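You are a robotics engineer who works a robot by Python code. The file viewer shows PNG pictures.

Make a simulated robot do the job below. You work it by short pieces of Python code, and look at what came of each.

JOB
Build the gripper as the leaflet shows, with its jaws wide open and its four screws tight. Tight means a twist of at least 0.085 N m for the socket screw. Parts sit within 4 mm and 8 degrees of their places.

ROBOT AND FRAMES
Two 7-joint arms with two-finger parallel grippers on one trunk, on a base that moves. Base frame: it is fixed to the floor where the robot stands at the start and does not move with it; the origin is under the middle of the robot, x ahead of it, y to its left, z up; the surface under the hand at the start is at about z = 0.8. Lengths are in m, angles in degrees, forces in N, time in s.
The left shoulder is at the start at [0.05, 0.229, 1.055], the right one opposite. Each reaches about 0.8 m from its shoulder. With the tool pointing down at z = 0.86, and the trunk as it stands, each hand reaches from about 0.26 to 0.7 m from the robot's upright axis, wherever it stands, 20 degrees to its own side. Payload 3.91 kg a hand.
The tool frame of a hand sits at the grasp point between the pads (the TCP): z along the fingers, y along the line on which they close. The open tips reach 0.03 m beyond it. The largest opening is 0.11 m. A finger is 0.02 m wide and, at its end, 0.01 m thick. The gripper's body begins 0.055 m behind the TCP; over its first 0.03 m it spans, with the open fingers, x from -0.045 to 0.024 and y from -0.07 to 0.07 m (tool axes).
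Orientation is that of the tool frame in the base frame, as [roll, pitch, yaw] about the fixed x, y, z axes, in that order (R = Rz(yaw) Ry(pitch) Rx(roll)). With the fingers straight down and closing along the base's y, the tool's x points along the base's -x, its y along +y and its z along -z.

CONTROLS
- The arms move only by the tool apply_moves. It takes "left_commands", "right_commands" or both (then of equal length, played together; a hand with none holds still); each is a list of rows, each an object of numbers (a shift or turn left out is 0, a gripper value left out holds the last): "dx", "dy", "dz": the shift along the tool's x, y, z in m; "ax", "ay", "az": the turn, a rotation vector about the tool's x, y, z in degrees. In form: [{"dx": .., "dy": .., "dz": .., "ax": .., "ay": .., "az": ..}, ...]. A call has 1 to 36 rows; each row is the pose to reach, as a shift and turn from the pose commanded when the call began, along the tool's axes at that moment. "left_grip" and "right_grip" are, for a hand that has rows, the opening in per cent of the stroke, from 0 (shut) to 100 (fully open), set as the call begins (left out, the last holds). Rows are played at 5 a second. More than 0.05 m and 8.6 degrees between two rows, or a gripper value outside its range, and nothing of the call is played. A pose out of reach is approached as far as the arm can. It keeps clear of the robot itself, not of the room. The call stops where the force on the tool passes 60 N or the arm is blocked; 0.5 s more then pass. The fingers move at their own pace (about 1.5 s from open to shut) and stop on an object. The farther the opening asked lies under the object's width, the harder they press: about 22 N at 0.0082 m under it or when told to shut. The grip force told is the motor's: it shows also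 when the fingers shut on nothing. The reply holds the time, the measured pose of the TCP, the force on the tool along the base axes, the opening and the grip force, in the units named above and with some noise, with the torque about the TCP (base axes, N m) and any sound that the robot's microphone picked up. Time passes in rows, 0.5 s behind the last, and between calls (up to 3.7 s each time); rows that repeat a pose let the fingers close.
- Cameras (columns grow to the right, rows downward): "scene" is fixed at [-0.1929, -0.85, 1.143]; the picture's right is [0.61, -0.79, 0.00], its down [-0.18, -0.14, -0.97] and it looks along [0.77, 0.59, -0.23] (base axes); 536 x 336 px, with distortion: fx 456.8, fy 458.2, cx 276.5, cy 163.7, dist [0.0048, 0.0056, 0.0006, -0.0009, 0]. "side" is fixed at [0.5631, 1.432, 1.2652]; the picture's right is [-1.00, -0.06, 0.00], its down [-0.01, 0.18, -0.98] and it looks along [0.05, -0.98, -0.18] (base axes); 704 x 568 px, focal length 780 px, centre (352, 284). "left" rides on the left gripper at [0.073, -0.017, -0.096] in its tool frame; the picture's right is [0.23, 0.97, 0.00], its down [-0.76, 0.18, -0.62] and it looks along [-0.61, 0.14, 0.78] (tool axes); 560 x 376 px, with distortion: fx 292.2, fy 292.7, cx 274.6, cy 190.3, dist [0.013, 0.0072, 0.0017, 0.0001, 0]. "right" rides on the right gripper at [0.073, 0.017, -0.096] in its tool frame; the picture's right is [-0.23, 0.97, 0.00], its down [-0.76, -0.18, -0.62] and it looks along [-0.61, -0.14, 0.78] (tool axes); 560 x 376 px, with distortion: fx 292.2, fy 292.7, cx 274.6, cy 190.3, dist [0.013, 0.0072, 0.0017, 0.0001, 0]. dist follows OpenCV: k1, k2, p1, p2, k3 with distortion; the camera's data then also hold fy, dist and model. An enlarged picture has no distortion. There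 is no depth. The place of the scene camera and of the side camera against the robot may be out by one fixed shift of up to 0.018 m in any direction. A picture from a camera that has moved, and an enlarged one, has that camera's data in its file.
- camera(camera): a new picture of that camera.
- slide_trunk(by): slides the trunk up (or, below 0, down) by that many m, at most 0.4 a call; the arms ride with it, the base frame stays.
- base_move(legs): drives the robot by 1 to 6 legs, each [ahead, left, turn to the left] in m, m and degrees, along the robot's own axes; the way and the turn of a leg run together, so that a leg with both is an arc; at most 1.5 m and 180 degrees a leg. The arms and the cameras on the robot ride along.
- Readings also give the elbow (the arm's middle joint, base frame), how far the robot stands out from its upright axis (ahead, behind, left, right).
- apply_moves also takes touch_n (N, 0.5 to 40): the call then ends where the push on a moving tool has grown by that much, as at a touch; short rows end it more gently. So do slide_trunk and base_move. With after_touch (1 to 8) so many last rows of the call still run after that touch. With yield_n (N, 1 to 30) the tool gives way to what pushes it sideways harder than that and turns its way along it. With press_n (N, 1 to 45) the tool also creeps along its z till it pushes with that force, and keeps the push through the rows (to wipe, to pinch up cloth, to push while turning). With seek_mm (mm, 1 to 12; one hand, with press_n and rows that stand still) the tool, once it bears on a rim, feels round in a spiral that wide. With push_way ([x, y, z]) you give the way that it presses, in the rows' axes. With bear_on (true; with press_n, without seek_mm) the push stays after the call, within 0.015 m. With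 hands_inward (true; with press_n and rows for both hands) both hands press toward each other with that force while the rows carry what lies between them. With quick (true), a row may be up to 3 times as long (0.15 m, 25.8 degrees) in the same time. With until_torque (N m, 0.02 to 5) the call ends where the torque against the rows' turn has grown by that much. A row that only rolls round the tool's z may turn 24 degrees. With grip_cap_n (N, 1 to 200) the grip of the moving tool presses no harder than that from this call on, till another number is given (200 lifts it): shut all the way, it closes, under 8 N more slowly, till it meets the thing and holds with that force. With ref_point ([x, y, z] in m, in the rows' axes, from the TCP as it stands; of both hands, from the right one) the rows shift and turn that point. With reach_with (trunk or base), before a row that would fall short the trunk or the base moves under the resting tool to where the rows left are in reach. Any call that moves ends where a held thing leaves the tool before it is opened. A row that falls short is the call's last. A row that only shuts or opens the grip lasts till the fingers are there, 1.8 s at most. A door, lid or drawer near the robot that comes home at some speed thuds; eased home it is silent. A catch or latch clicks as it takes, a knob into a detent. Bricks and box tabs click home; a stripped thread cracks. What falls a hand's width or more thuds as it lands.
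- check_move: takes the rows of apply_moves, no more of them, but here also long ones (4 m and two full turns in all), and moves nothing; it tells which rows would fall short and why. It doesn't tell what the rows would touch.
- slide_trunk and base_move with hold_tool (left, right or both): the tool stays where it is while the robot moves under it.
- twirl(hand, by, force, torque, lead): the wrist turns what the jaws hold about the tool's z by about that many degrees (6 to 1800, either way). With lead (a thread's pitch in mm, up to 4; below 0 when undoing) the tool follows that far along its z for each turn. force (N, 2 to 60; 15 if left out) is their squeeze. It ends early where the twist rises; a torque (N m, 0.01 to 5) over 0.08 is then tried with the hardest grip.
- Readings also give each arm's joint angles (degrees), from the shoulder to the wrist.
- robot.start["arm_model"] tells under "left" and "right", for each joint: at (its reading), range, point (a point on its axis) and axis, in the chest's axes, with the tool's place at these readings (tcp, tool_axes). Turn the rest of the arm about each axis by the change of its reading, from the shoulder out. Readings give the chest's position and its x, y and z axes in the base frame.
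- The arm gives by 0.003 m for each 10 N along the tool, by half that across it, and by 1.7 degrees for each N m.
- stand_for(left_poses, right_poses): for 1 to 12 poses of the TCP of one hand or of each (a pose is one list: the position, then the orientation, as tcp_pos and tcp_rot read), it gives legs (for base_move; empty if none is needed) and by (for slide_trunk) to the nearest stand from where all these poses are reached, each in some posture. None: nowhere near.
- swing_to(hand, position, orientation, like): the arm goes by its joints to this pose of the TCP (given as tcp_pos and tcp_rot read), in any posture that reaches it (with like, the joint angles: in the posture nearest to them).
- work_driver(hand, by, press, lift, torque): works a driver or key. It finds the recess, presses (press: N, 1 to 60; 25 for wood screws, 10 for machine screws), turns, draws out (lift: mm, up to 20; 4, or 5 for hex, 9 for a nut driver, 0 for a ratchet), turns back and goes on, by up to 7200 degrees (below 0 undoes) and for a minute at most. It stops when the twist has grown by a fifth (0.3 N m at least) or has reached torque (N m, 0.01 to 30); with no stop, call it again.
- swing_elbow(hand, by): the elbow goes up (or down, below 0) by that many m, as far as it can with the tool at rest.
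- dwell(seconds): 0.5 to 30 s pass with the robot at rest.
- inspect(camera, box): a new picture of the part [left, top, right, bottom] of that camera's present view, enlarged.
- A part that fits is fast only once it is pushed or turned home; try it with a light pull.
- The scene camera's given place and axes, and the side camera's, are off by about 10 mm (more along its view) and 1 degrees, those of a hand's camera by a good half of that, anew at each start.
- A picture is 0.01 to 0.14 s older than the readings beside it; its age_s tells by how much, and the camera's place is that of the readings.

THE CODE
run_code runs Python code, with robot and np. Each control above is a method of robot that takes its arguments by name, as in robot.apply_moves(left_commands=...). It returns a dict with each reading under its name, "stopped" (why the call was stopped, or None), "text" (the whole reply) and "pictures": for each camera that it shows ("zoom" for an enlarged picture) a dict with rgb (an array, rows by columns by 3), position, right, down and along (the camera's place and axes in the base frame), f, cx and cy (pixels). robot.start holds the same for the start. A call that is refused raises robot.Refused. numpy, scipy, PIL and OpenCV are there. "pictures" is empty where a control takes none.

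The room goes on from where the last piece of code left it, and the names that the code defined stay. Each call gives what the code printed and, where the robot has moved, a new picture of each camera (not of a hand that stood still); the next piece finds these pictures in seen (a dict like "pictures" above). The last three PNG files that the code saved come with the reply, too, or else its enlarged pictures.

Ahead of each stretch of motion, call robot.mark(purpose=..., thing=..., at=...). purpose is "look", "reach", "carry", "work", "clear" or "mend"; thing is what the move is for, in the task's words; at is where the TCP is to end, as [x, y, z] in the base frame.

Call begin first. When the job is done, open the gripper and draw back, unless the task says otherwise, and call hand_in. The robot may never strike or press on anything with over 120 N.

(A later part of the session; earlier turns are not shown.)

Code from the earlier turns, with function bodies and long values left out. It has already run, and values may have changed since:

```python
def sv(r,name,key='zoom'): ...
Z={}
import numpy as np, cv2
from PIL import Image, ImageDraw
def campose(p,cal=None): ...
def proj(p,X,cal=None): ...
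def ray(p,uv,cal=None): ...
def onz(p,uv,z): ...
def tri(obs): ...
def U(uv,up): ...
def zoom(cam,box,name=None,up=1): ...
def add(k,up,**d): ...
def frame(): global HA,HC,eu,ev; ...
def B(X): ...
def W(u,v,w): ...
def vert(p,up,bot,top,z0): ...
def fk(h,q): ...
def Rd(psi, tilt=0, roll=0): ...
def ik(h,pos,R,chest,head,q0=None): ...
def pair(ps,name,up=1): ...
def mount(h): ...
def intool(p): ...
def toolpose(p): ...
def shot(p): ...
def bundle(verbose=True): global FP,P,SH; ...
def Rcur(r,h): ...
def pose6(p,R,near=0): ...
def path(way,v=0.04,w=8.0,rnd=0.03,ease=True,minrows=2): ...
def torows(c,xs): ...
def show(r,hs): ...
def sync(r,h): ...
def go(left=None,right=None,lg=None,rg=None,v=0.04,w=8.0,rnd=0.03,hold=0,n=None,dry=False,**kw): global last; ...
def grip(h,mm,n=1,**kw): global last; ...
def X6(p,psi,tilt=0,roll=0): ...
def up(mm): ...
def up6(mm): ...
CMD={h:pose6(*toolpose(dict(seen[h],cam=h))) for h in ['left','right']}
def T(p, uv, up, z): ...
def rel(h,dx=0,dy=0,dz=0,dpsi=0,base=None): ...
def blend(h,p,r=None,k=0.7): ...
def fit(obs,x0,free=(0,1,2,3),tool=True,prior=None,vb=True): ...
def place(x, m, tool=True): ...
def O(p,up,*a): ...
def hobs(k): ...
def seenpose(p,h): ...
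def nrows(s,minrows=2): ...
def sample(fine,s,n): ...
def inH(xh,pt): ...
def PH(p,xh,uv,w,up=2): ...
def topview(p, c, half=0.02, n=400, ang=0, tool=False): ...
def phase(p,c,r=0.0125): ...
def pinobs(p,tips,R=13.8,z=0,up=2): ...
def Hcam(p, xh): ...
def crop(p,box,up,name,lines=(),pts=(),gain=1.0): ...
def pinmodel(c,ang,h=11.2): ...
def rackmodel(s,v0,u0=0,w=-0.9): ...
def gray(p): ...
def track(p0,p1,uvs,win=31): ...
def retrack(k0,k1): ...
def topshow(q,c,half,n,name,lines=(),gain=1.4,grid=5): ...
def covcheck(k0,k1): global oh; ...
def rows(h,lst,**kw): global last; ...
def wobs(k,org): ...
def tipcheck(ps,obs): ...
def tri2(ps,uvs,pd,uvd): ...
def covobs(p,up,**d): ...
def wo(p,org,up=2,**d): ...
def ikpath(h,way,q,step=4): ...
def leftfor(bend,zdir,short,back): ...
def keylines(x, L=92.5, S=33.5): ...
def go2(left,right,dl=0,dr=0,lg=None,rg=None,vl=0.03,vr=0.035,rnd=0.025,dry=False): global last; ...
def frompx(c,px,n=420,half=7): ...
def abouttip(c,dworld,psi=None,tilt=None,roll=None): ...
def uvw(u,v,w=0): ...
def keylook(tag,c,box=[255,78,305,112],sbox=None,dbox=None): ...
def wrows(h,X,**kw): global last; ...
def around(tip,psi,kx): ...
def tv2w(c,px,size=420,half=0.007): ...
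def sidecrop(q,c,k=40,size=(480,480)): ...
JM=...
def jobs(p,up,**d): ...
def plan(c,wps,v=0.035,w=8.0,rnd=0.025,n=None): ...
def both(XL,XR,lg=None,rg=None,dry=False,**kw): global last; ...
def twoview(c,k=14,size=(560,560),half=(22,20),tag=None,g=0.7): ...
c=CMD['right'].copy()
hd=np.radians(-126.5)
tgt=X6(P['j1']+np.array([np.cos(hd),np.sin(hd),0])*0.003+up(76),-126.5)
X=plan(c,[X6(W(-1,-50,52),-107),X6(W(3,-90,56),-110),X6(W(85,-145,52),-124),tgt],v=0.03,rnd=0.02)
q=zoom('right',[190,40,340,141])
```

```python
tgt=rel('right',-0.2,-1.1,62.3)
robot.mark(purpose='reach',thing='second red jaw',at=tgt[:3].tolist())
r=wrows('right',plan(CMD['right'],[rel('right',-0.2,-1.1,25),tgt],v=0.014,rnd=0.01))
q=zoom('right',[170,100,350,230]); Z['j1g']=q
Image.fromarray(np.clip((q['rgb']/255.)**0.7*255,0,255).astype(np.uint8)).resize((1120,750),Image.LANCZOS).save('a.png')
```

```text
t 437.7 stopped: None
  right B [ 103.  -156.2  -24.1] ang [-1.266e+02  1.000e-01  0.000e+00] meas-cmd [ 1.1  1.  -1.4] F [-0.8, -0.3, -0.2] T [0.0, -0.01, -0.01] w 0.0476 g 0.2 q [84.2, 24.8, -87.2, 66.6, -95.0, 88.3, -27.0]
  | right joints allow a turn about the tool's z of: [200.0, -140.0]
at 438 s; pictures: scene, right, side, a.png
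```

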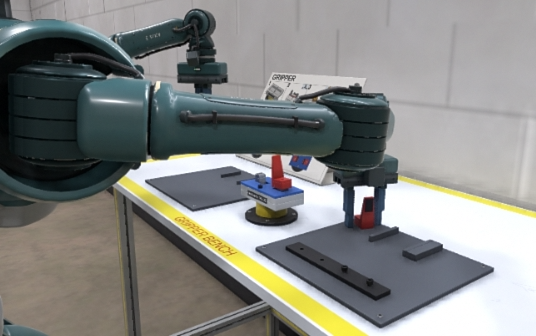

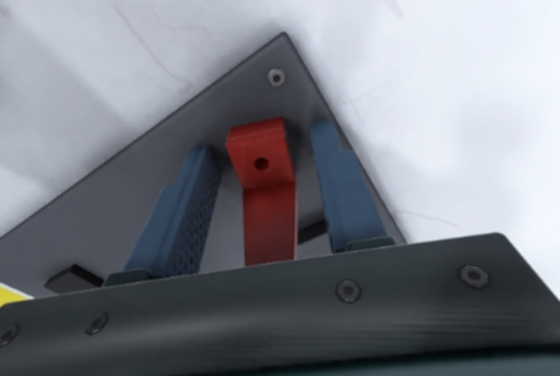

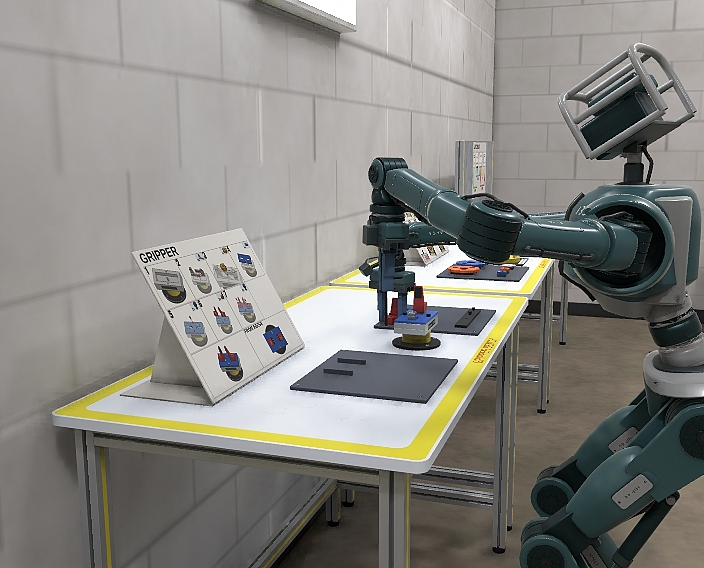

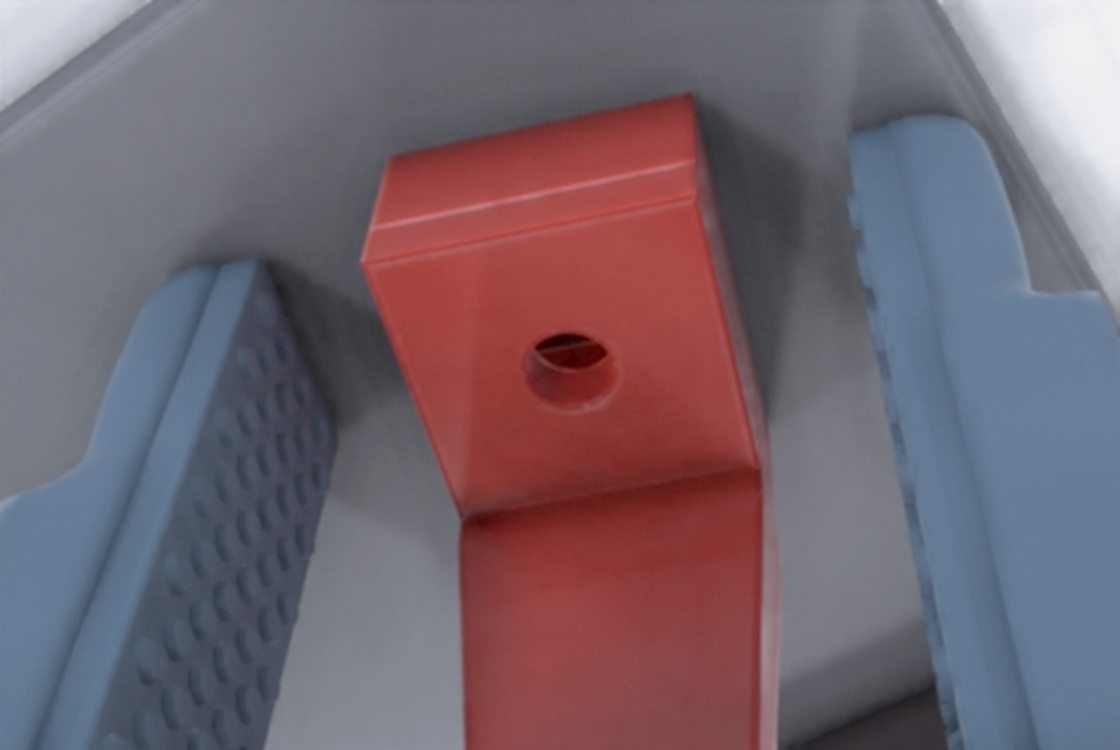

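```python
r=grip('right',0)
if 0.02<r['right_width']<0.027:
    c=CMD['right'].copy(); tgt=X6(W(-0.3,37.3,58),-106.5)
    X=[c+up6(d) for d in (1.5,4,8,14)]
    X+=plan(X[-1],[X6(W(98,-135,40),-123),X6(W(75,30,72),-109),X6(W(8,37,70),-106.5),tgt],v=0.032,rnd=0.035)
    for x_ in X[4:]: print(B(x_[:3]),round(x_[3],1))
    robot.mark(purpose='carry',thing='second red jaw to its post',at=W(-0.3,37.3,41).tolist())
    r=wrows('right',X+[X[-1]])
    q=zoom('right',[130,40,400,221]); Z['j1c']=q
    Image.fromarray(np.clip((q['rgb']/255.)**0.8*255,0,255).astype(np.uint8)).resize((1120,750),Image.LANCZOS).save('b.png')
    twoview(W(-0.4,40,24),k=10,tag='j1c')
```

```text
t 438.9 stopped: None
  right B [ 102.9 -156.2  -24.2] ang [-1.266e+02  1.000e-01  0.000e+00] meas-cmd [ 1.   1.1 -1.5] F [-0.4, 0.3, 0.3] T [0.0, 0.01, 0.0] w 0.0249 g 22.0 q [84.2, 24.8, -87.2, 66.7, -95.0, 88.3, -27.0]
  | right joints allow a turn about the tool's z of: [200.0, -140.0]
[ 101.8 -155.    -3.2] -126.1
[ 100.8 -149.9    7.8] -125.3
[  99.3 -141.4   23.9] -124.1
[  96.4 -123.    39.3] -122.1
[ 92.3 -94.2  47.9] -119.5
[ 88.2 -64.5  53.7] -117.0
[ 84.  -34.9  59.4] -114.5
[79.9 -5.2 65.2] -112.0
[68.2 21.9 70. ] -109.5
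[40.8 33.6 71. ] -107.7
[18.1 35.9 69.2] -106.9
[ 4.1 37.1 64.2] -106.5
[-0.3 37.3 58. ] -106.5
t 442.8 stopped: None
  right B [ 0.5 35.8 61. ] ang [-106.6   -0.3   -0.2] meas-cmd [ 0.4 -1.6  3. ] F [-0.6, -0.5, 0.8] T [0.0, -0.01, 0.02] w 0.0249 g 21.8 q [91.6, 5.5, -83.9, 76.6, -89.7, 96.3, -17.5]
  | right joints allow a turn about the tool's z of: [190.0, -150.0]
at 443 s; pictures: scene, right, side, b.png, a.png
```

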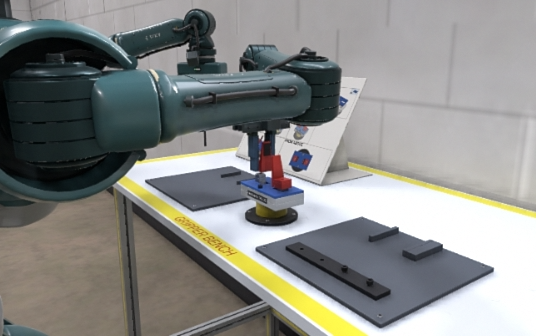

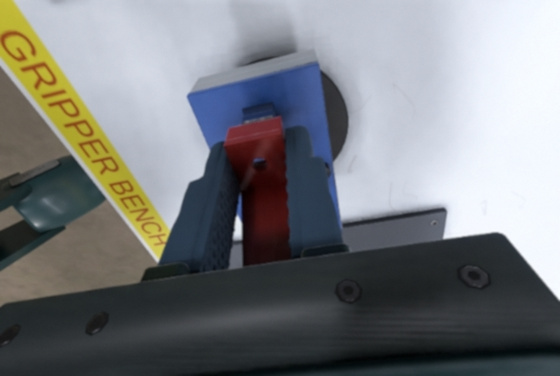

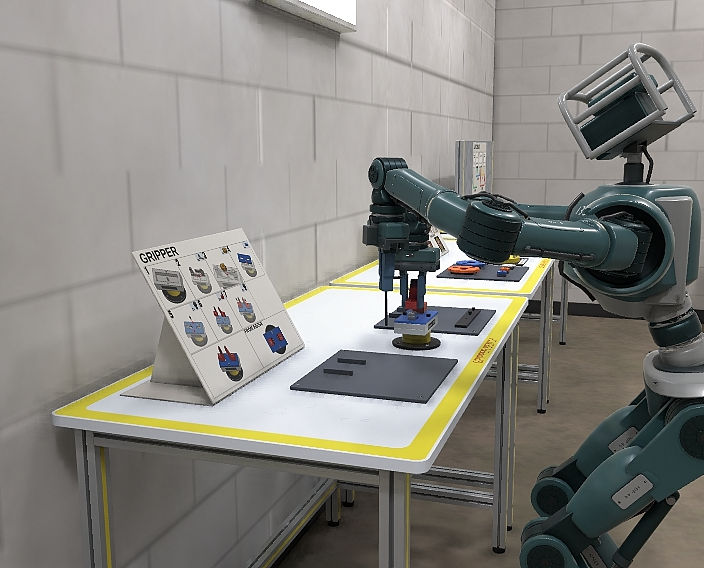

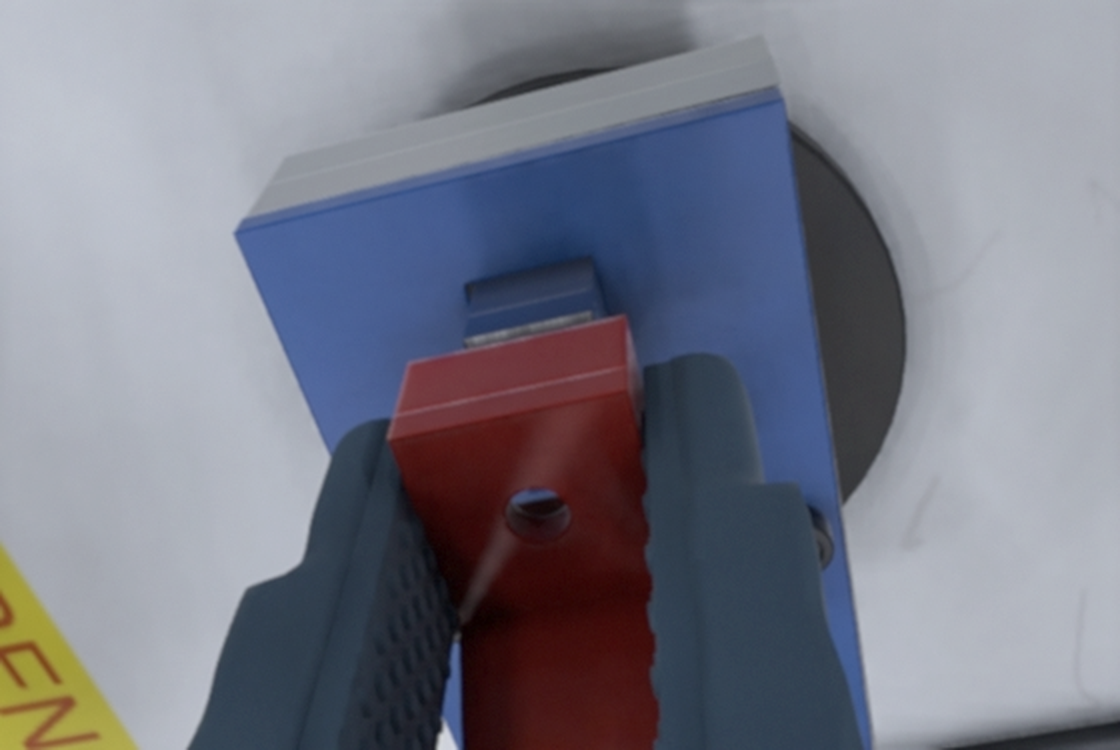

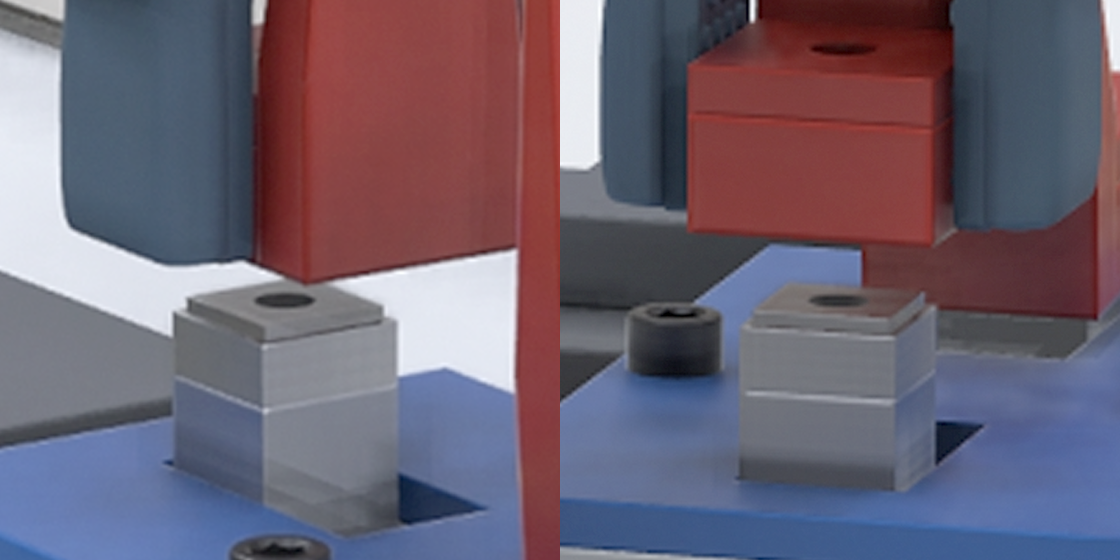

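```python
q=Z['j1c']
qq=zoom('right',[215,90,305,180]); Z['j1cz']=qq
Image.fromarray(np.clip((qq['rgb']/255.)**0.7*255,0,255).astype(np.uint8)).resize((1120,750),Image.LANCZOS).save('a.png')
xg=fit(jobs(Z['j1g'],2,br=(361,264),bl=(697,197),rr=(463,518),rl=(759,469),brb=(390,157),blb=(692,92),hole=(572,373)),[3,0,13,0])
xj=fit(jobs(q,2,br=(387,440),bl=(631,390),brb=(408,362),blb=(626,315),hole=(538,514)),[3,0,xg[2],0],free=(0,1,3))
xc=fit(covobs(q,2,mp=(235,233),pp=(785,100)),[-37,0,61,90])
for uv in ((466,336),(592,311)): print(PH(q,xc,uv,20.3),(T(q,uv,2,(xc[2]-20.3)/1000)*1000).round(2))
```

```text
fit [ 3.44  0.93 13.19 -0.17  0.    0.  ] res [0.8 0.3 2.  0.7 0.2 0.5 1.4]
fit [ 3.61  0.06 13.19 -0.04  0.    0.  ] res [0.8 1.6 0.6 0.2 0.6]
fit [-35.05  -0.14  59.93  90.25   0.     0.  ] res [0. 0.]
[-7.07 48.43 20.3 ] [13.35 -7.42 39.63]
[ 8.29 48.08 20.3 ] [13.07  7.94 39.63]
at 443 s; pictures: a.png
```

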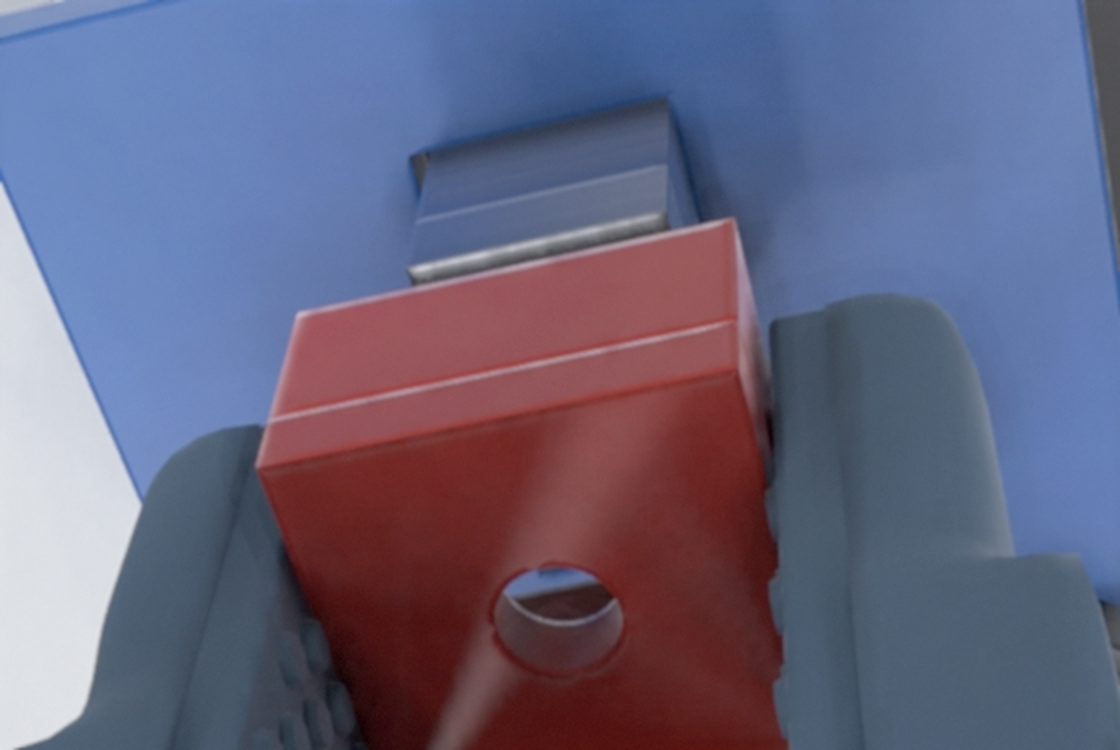

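```python
r=rows('right',[(0.5,0,1.2,-0.4),(0.9,0.1,2.6,-0.8),(0.9,0.1,3.5,-0.8)])
q=zoom('right',[130,40,400,221]); Z['j1d']=q
Image.fromarray(np.clip((q['rgb']/255.)**0.8*255,0,255).astype(np.uint8)).resize((1120,750),Image.LANCZOS).save('b.png')
twoview(W(-0.4,40,24),k=10,tag='j1d')
```

```text
t 443.7 stopped: None
  right B [ 1.5 37.  54.5] ang [-1.071e+02 -1.000e-01 -2.000e-01] meas-cmd [ 1.3 -1.6 -0. ] F [0.0, -0.4, -1.1] T [-0.03, 0.01, -0.03] w 0.0249 g 22.3 q [91.2, 5.1, -84.2, 76.1, -90.0, 95.8, -17.3]
  | right joints allow a turn about the tool's z of: [190.0, -150.0]
at 444 s; pictures: scene, right, side, b.png, a.png
```

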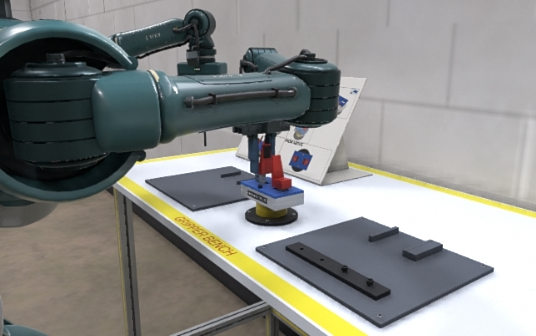

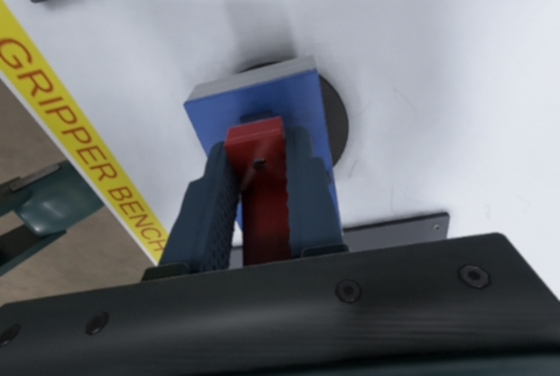

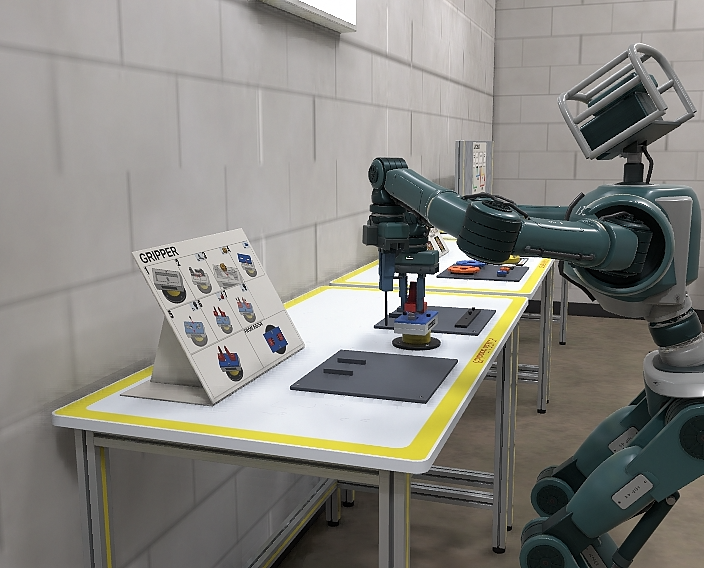

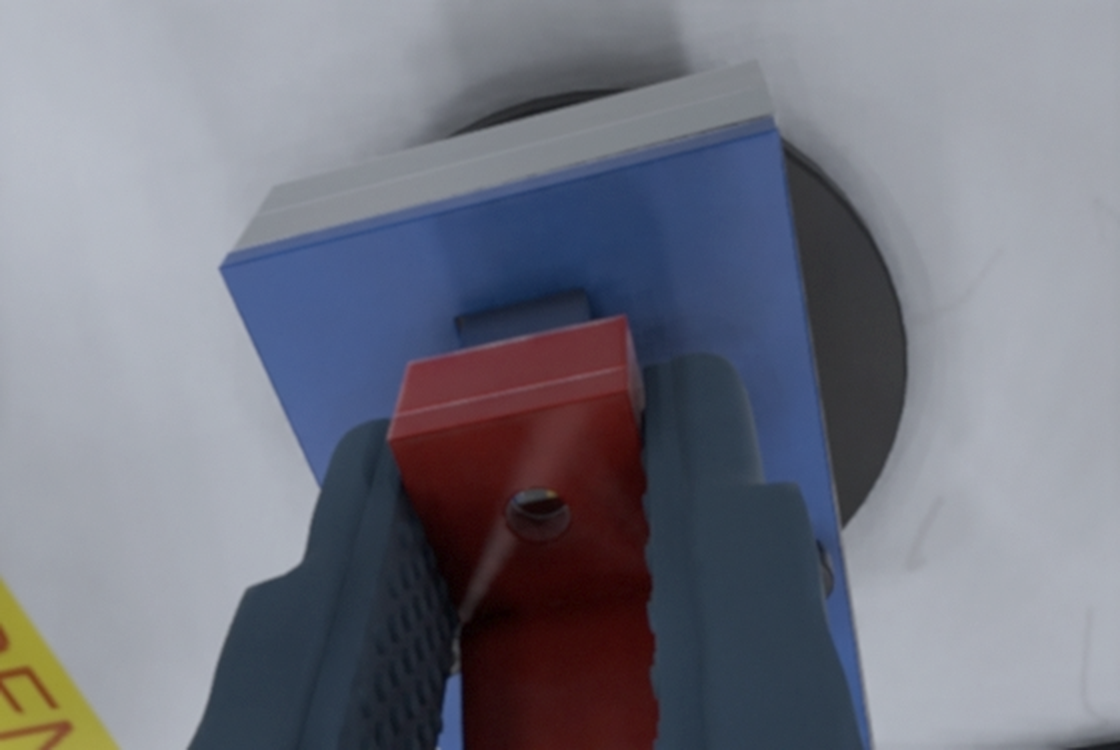

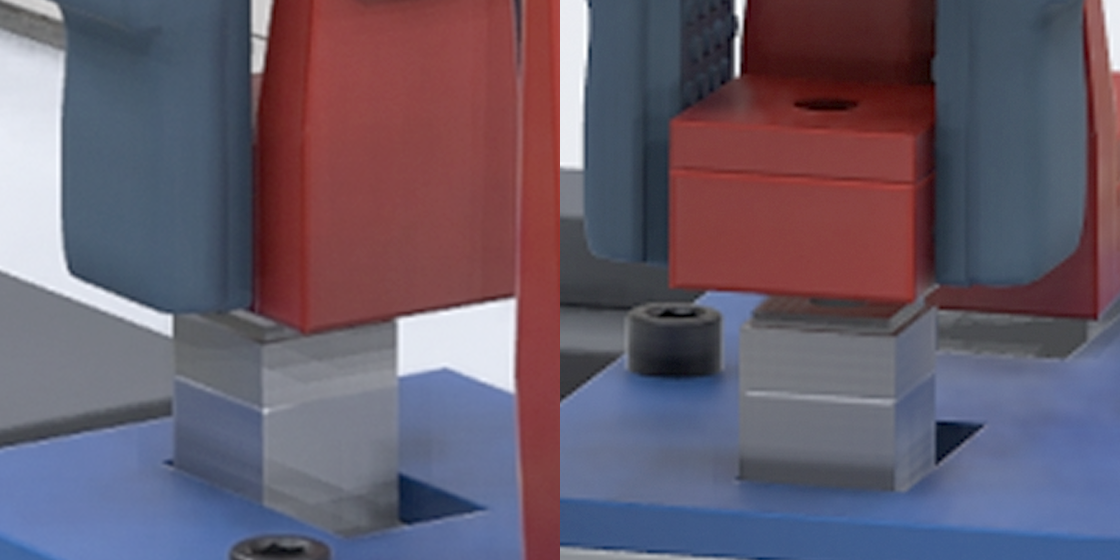

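```python
r=rows('right',[(0,-0.6,0.3),(0,-1.1,0.8),(0,-1.1,2.2),(0,-1.1,4),(0,-1.1,6.5),(0,-1.1,9.5),(0,-1.1,12.5),(0,-1.1,15.5),(0,-1.1,18)],touch_n=4)
twoview(W(-0.4,40,24),k=10,tag='j1e')
```

```text
t 445.5 stopped: stopped in row 7 (right hand): the force on the tool changed by as much as was asked; the commanded pose now lies on the row's line, as far along as the tool got
  right B [-0.  38.2 50.8] ang [-1.071e+02 -1.000e-01 -1.000e-01] meas-cmd [ 1.2 -0.4 14.3] F [0.7, -0.1, 0.7] T [-0.02, 0.0, 0.0] w 0.0249 g 21.8 q [90.8, 5.1, -84.5, 76.3, -90.4, 95.4, -17.1]
  | right joints allow a turn about the tool's z of: [190.0, -150.0] / stopped in row 7 (right hand): the force on the tool changed by as much as was asked; the commanded pose now lies on the row's line, as far along as the tool got
at 446 s; pictures: scene, right, side, a.png
```

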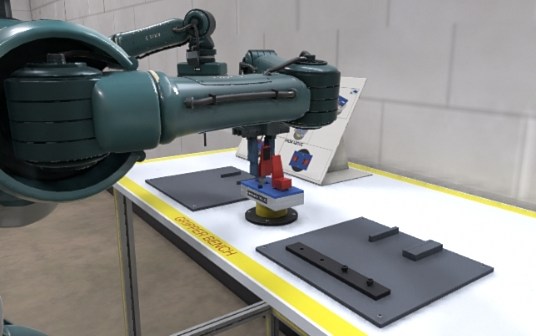

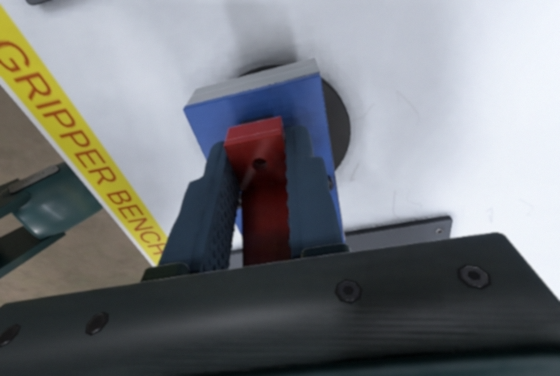

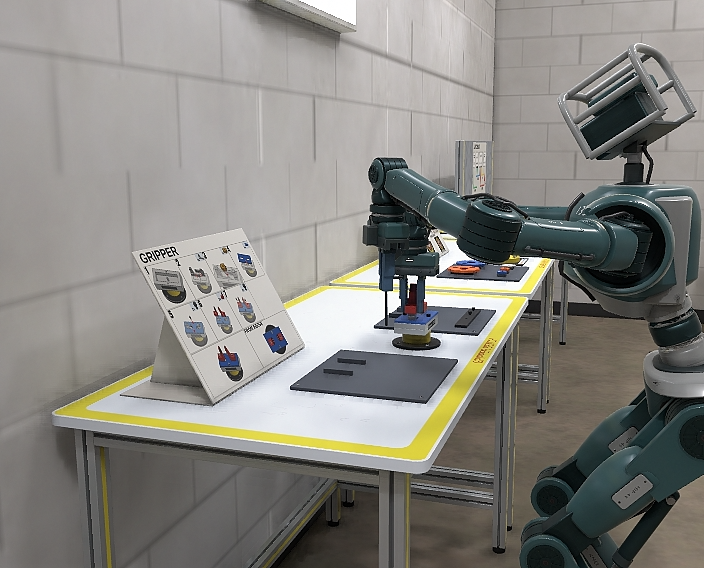

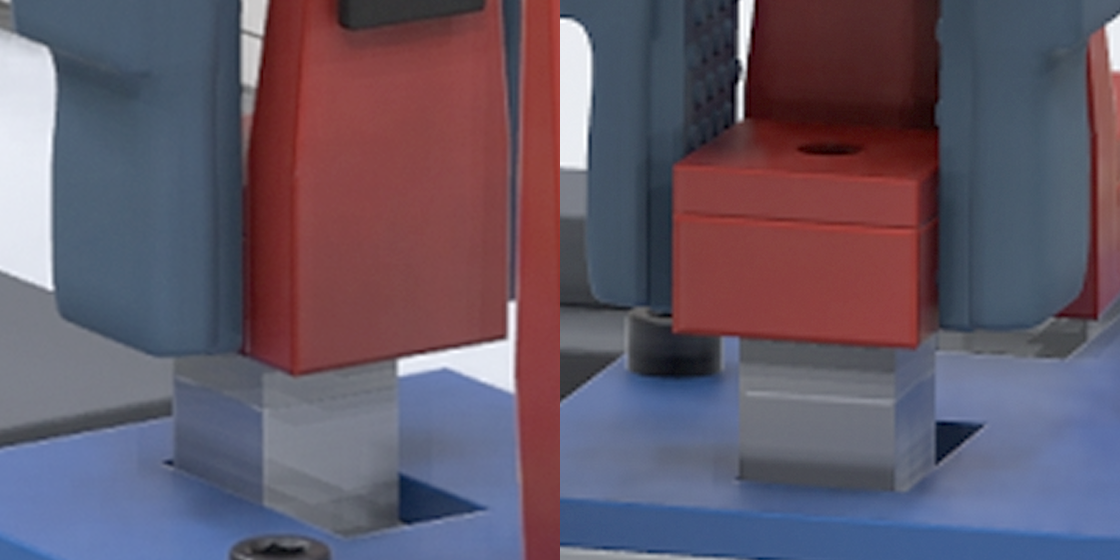

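```python
r=rows('right',[(-0.15,-0.25,0),(-0.3,-0.5,0),(-0.45,-0.7,0),(-0.55,-0.85,0)]+[(-0.55,-0.85,0)]*9,press_n=3.5)
twoview(W(-0.4,40,24),k=10,tag='j1f')
```

```text
t 448.5 stopped: None
  right B [ 0.  36.9 40.5] ang [-1.071e+02 -1.000e-01 -1.000e-01] meas-cmd [  0.7  -0.9 -10.3] F [0.0, 0.1, 2.1] T [0.01, 0.02, 0.0] w 0.0249 g 22.3 q [89.8, 5.5, -85.2, 77.1, -91.1, 94.4, -16.8]
  | right joints allow a turn about the tool's z of: [190.0, -150.0]
at 449 s; pictures: scene, right, side, a.png
```

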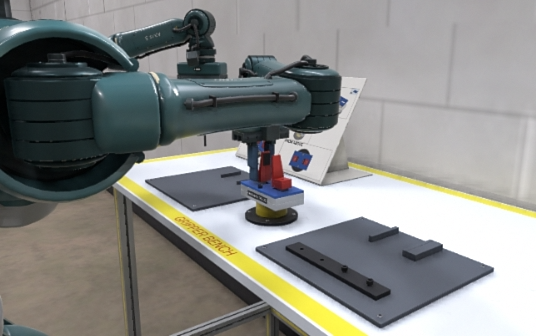

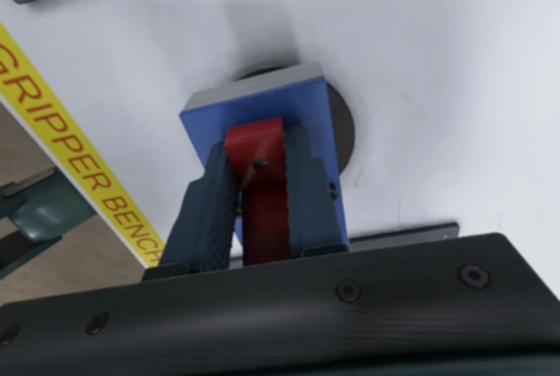

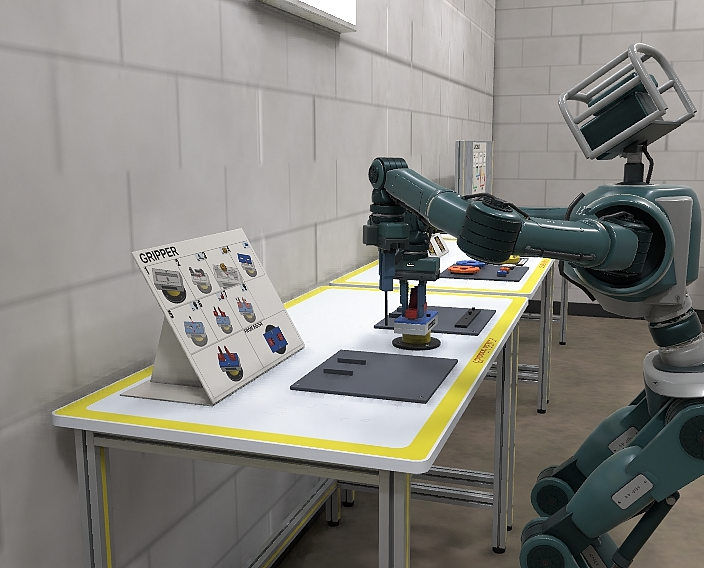

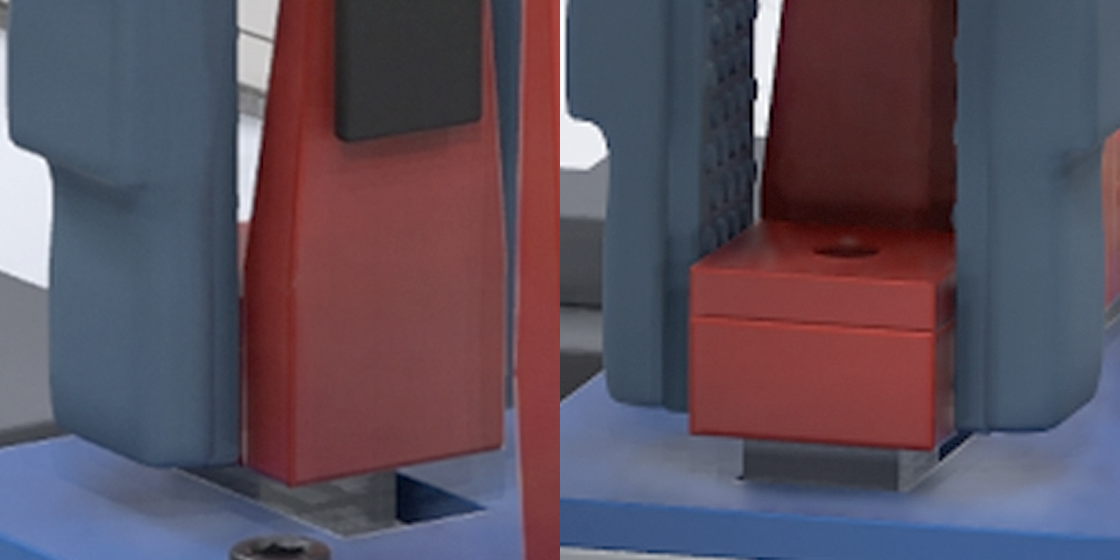

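```python
r=rows('right',[(0.1,0.45,-0.2)])
robot.mark(purpose='clear',thing='second red jaw',at=W(0,37,112).tolist())
r=grip('right',42)
c=CMD['right'].copy()
tgt=X6(P['s3']+uvw(0,2.5,24.2+32),-106)
robot.mark(purpose='reach',thing='first jaw screw',at=(P['s3']+uvw(0,2.5,24.2)).tolist())
X=plan(c,[X6(W(0,41,122),-107),X6(W(-45,-90,122),-106.5),X6(W(-68,-260,50),-106),tgt],v=0.038,rnd=0.02)
for x_ in X: print(B(x_[:3]),round(x_[3],1))
r=wrows('right',X)
def look(cam,c,half,tag,name='b.png',g=0.7):
    p=zoom(cam,[0,0,560,376]); u,v=proj(p,c); q=zoom(cam,[u-half,v-half*0.67,u+half,v+half*0.67]); Z[tag]=q
    Image.fromarray(np.clip((q['rgb']/255.)**g*255,0,255).astype(np.uint8)).resize((1120,750),Image.LANCZOS).save(name); return q
q=look('right',P['s3'],47,'s3h')
twoview(W(-0.4,40,24),k=10,tag='j1r')
```

```text
t 449.0 stopped: None
  right B [ 0.3 37.3 40.4] ang [-1.071e+02 -1.000e-01 -1.000e-01] meas-cmd [-0.1  0.3 -0.3] F [-0.7, -1.2, 3.2] T [-0.01, -0.02, -0.03] w 0.0249 g 21.7 q [89.8, 5.4, -85.2, 76.8, -91.1, 94.5, -16.9]
  | right joints allow a turn about the tool's z of: [190.0, -150.0]
t 449.8 stopped: None
  right B [-0.3 37.1 38.8] ang [-1.071e+02 -1.000e-01 -2.000e-01] meas-cmd [-0.8  0.3 -1.9] F [-0.2, 0.7, -0.4] T [0.01, -0.02, 0.04] w 0.0416 g 0.0 q [89.6, 5.4, -85.3, 76.9, -91.2, 94.3, -16.8]
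  | right joints allow a turn about the tool's z of: [190.0, -150.0]
[ 0.4 37.4 48.2] -107.1
[ 0.3 38.1 63.3] -107.1
[ 0.2 39.2 86. ] -107.0
[ -1.2  37.1 115.6] -107.0
[-13.    3.2 122. ] -106.9
[-25.3 -32.6 122. ] -106.7
[-37.6 -68.4 122. ] -106.6
[ -46.9 -104.2  115.9] -106.5
[ -51.6 -138.8  101.3] -106.4
[ -56.3 -173.4   86.7] -106.3
[ -61.  -207.9   72. ] -106.2
[ -65.6 -242.5   57.4] -106.1
[ -68.5 -265.2   41. ] -106.0
[ -69.8 -276.2   25.7] -106.0
[ -70.3 -281.4   17.9] -106.0
t 453.3 stopped: None
  right B [ -71.9 -281.9   15.5] ang [-106.     0.3    0. ] meas-cmd [-1.6 -0.  -2.4] F [-0.3, 0.5, -0.1] T [-0.03, -0.01, -0.01] w 0.0416 g 0.0 q [84.3, 65.0, -84.2, 117.2, -92.0, 91.8, -37.4]
  | right joints allow a turn about the tool's z of: [210.0, -130.0]
at 453 s; pictures: scene, right, side, b.png, a.png
```

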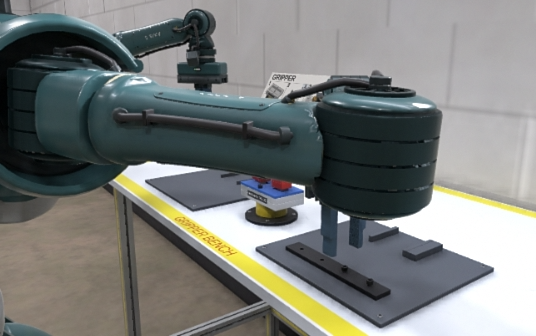

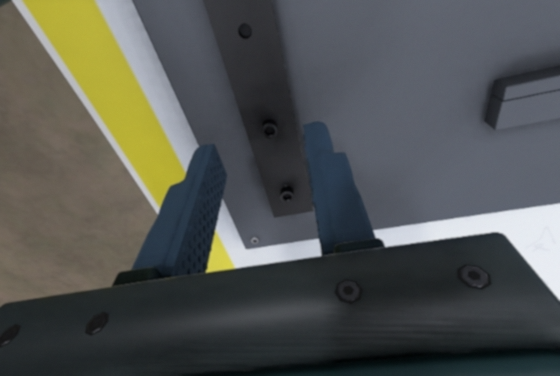

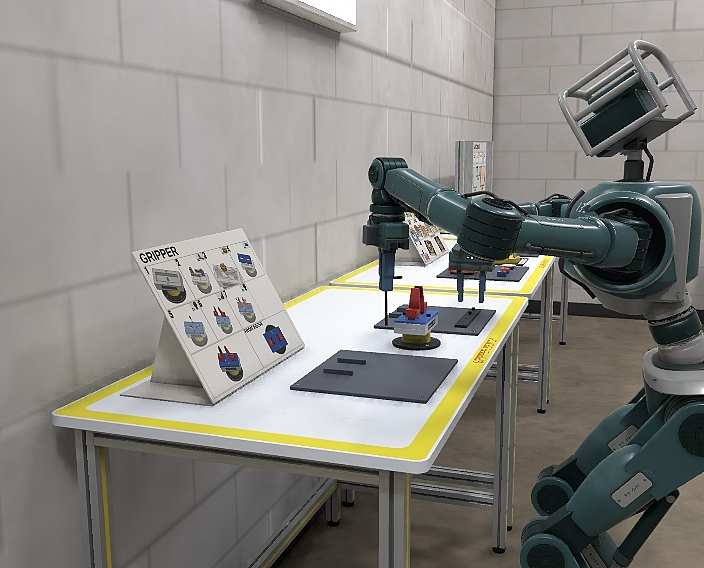

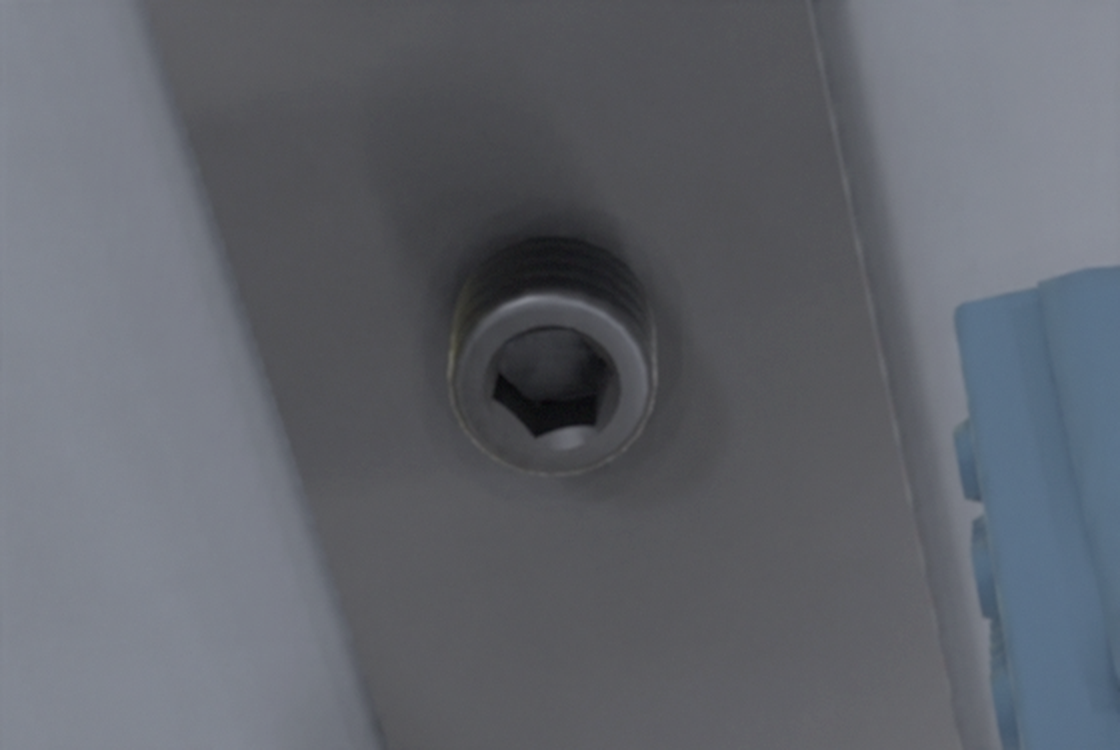

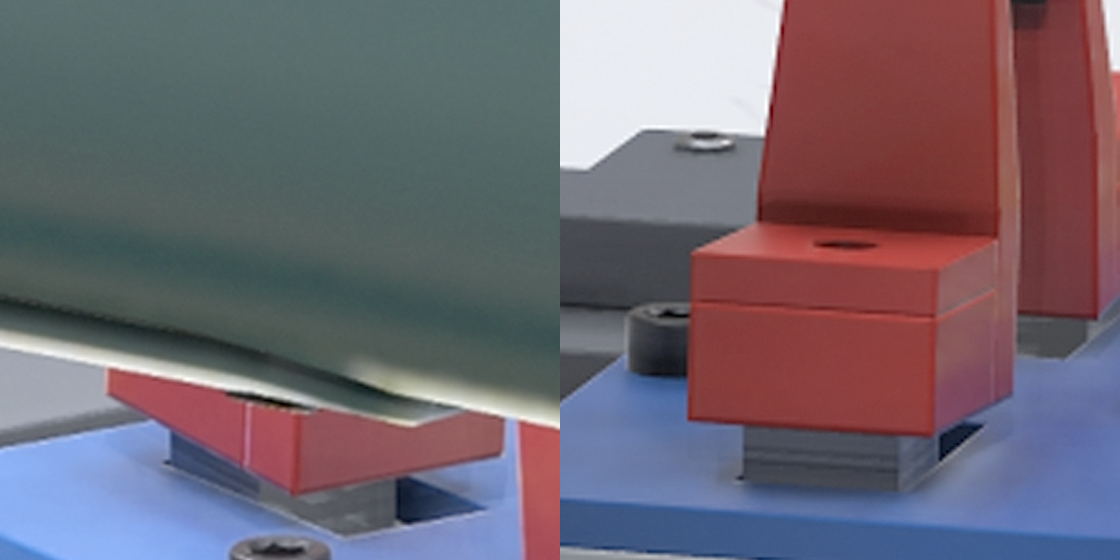

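```python
q=Z['s3h']; print(B(toolpose(q)[0]))
for z in (0.052,0.054,0.056):
    a=T(q,(449,384),2,z); b=T(q,(657,384),2,z); print(z,(T(q,(553,384),2,z)*1000).round(2),np.linalg.norm(a-b)*1000)
```

```text
[ -72.7 -281.8   15.6]
0.052 [-1.33  2.53 52.  ] 9.675784412197686
0.054 [-2.34  2.24 54.  ] 9.8080686030526
0.056 [-3.36  1.96 56.  ] 9.94035279390752
at 453 s; pictures: none, as the robot has not moved
```

```python
r=rows('right',[(0,0.8,6),(0,1.7,15),(0,2.0,23),(0,2.0,27.5),(0,2.0,29.3)],right_grip=24/1.1)
q=zoom('right',[215,125,309,188]); Z['s3g']=q
Image.fromarray(np.clip((q['rgb']/255.)**0.6*255,0,255).astype(np.uint8)).resize((1120,750),Image.LANCZOS).save('b.png')
twoview(P['s3'],k=14,tag='s3g')
```

```text
t 454.6 stopped: None
  right B [ -69.6 -281.4  -12.5] ang [-106.     0.4    0. ] meas-cmd [-1.3  0.4 -1.1] F [-0.4, -0.3, 0.0] T [-0.01, -0.01, -0.02] w 0.0239 g 0.1 q [81.0, 64.5, -85.7, 116.2, -95.3, 88.4, -37.8]
  | right joints allow a turn about the tool's z of: [210.0, -130.0]
at 455 s; pictures: scene, right, side, b.png, a.png
```

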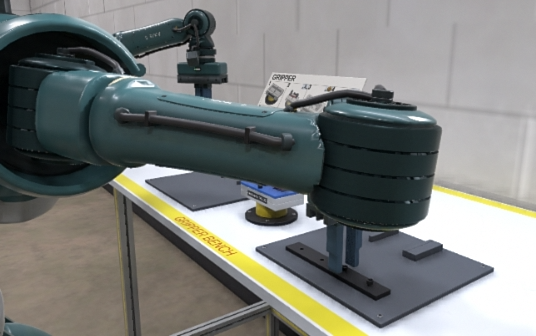

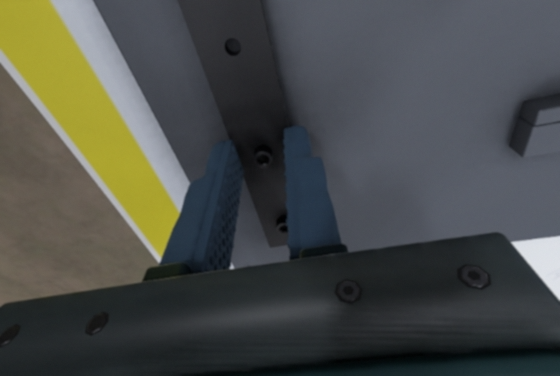

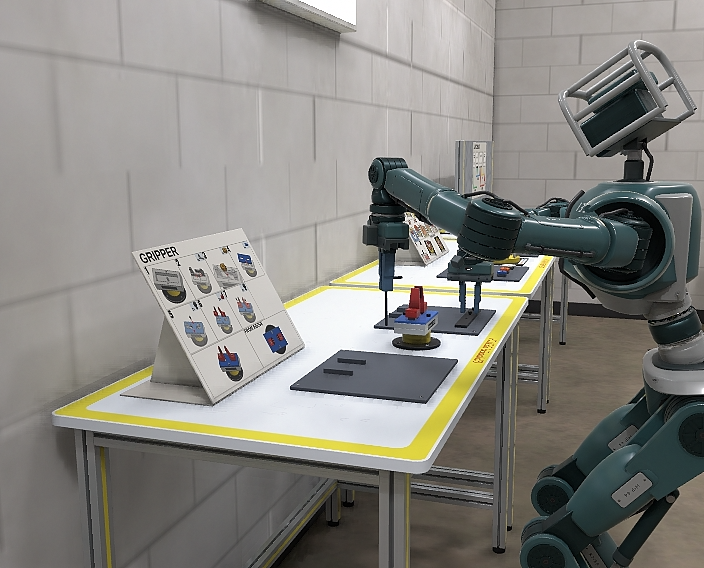

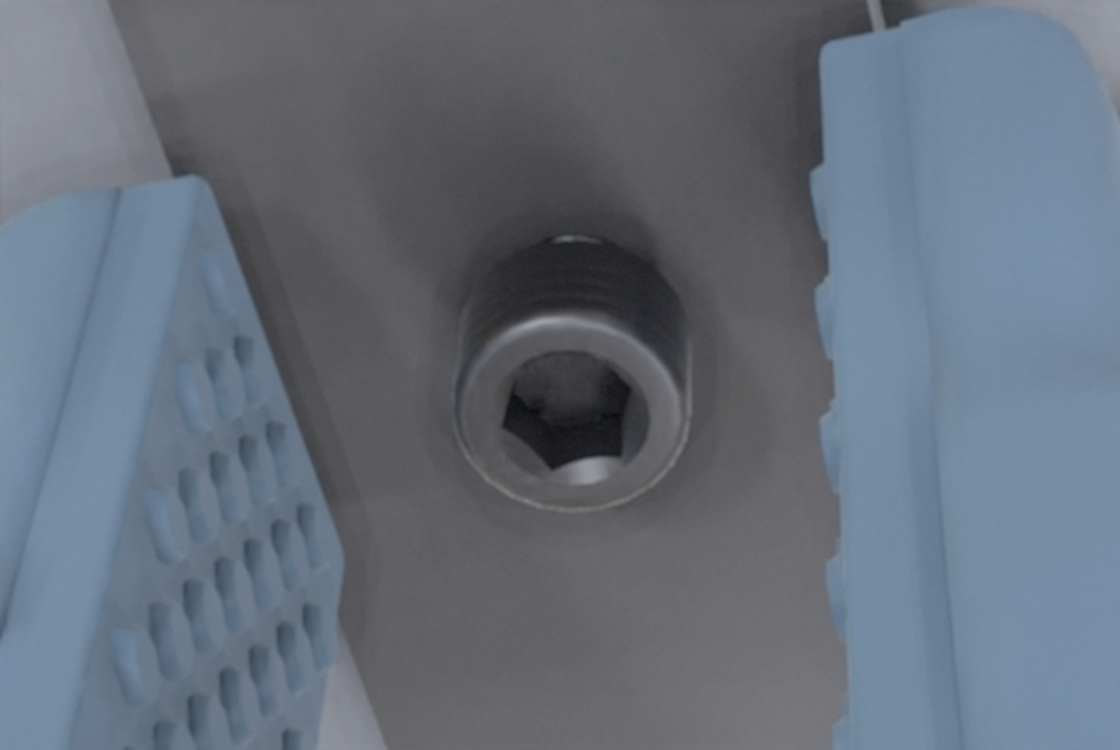

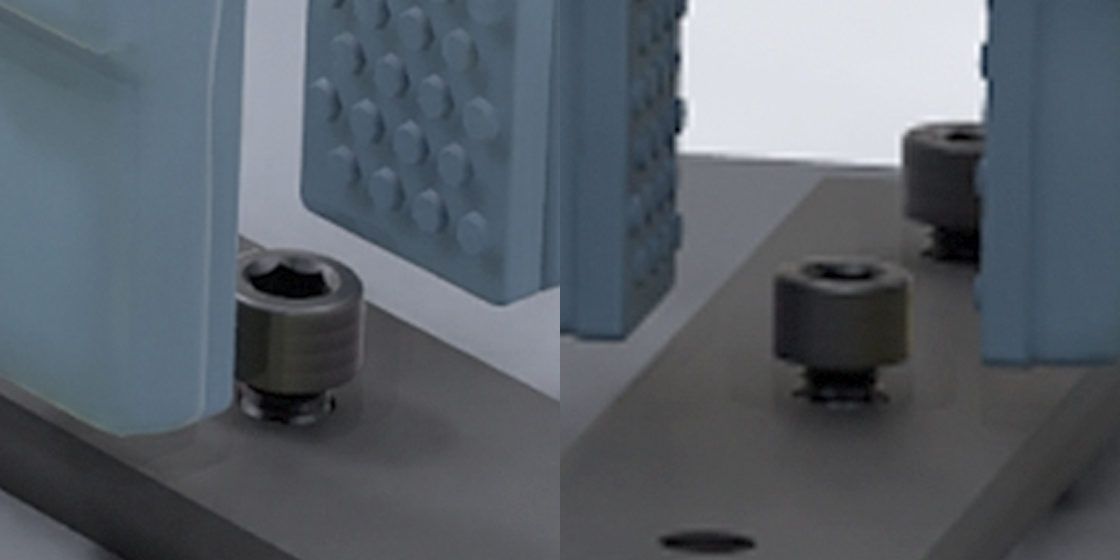

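```python
pt=T(Z['s3g'],(572,416),2,0.0256)*1000; print(pt)
r=rows('right',[(0,float(np.clip(pt[1],-1,1))*0.8,1.3)])
r=grip('right',0)
print(r['right_width'])
q=zoom('right',[215,125,309,188]); Z['s3i']=q
if 0.007<r['right_width']<0.011:
    c=CMD['right'].copy()
    tgt=X6(W(-0.9,39.4+2.6,27.5+39.7+8),-106)
    X=[c+up6(d) for d in (1,3,6,10,15)]
    X+=plan(X[-1],[X6(W(-69,-265,50),-106),X6(W(-58,-60,100),-106),X6(W(-48,50,100),-106),X6(W(-5,46,92),-106),tgt],v=0.036,rnd=0.03)
    for x_ in X[5:]: print(B(x_[:3]),round(x_[3],1))
    XS=X
Image.fromarray(np.clip((q['rgb']/255.)**0.6*255,0,255).astype(np.uint8)).resize((1120,750),Image.LANCZOS).save('b.png')
```

```text
[-2.27427935 -0.42524467 25.6       ]
t 455.1 stopped: None
  right B [ -69.1 -281.7  -12.3] ang [-106.1    0.3    0. ] meas-cmd [-0.5 -0.2  0.4] F [0.1, 0.8, 0.6] T [0.01, 0.0, 0.0] w 0.0239 g 0.2 q [80.8, 64.5, -85.8, 116.1, -95.5, 88.3, -37.8]
  | right joints allow a turn about the tool's z of: [210.0, -130.0]
t 455.9 stopped: None
  right B [ -68.8 -281.2  -12.7] ang [-106.1    0.3    0. ] meas-cmd [-0.1  0.2  0. ] F [0.4, 0.5, -0.5] T [-0.03, -0.01, -0.02] w 0.0089 g 21.7 q [80.8, 64.4, -85.8, 116.1, -95.5, 88.2, -37.7]
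  | right joints allow a turn about the tool's z of: [210.0, -130.0]
0.0089
[ -68.7 -279.3    8.6] -106.0
[ -68.8 -274.9   21.2] -106.0
[ -68.8 -266.2   39.1] -106.0
[ -67.9 -244.8   54.3] -106.0
[ -66.2 -212.6   62.8] -106.0
[ -64.5 -180.3   70.7] -106.0
[ -62.7 -147.9   78.6] -106.0
[ -61.  -115.6   86.4] -106.0
[-59.2 -83.2  94.3] -106.0
[-57.  -50.3  99.2] -106.0
[-54.1 -17.1 100. ] -106.0
[-51.1  16.1 100. ] -106.0
[-38.9  45.6  98.2] -106.0
[-15.   46.7  93. ] -106.0
[-2.8 43.9 83.1] -106.0
[-0.9 42.  75.2] -106.0
at 456 s; pictures: scene, right, side, b.png
```

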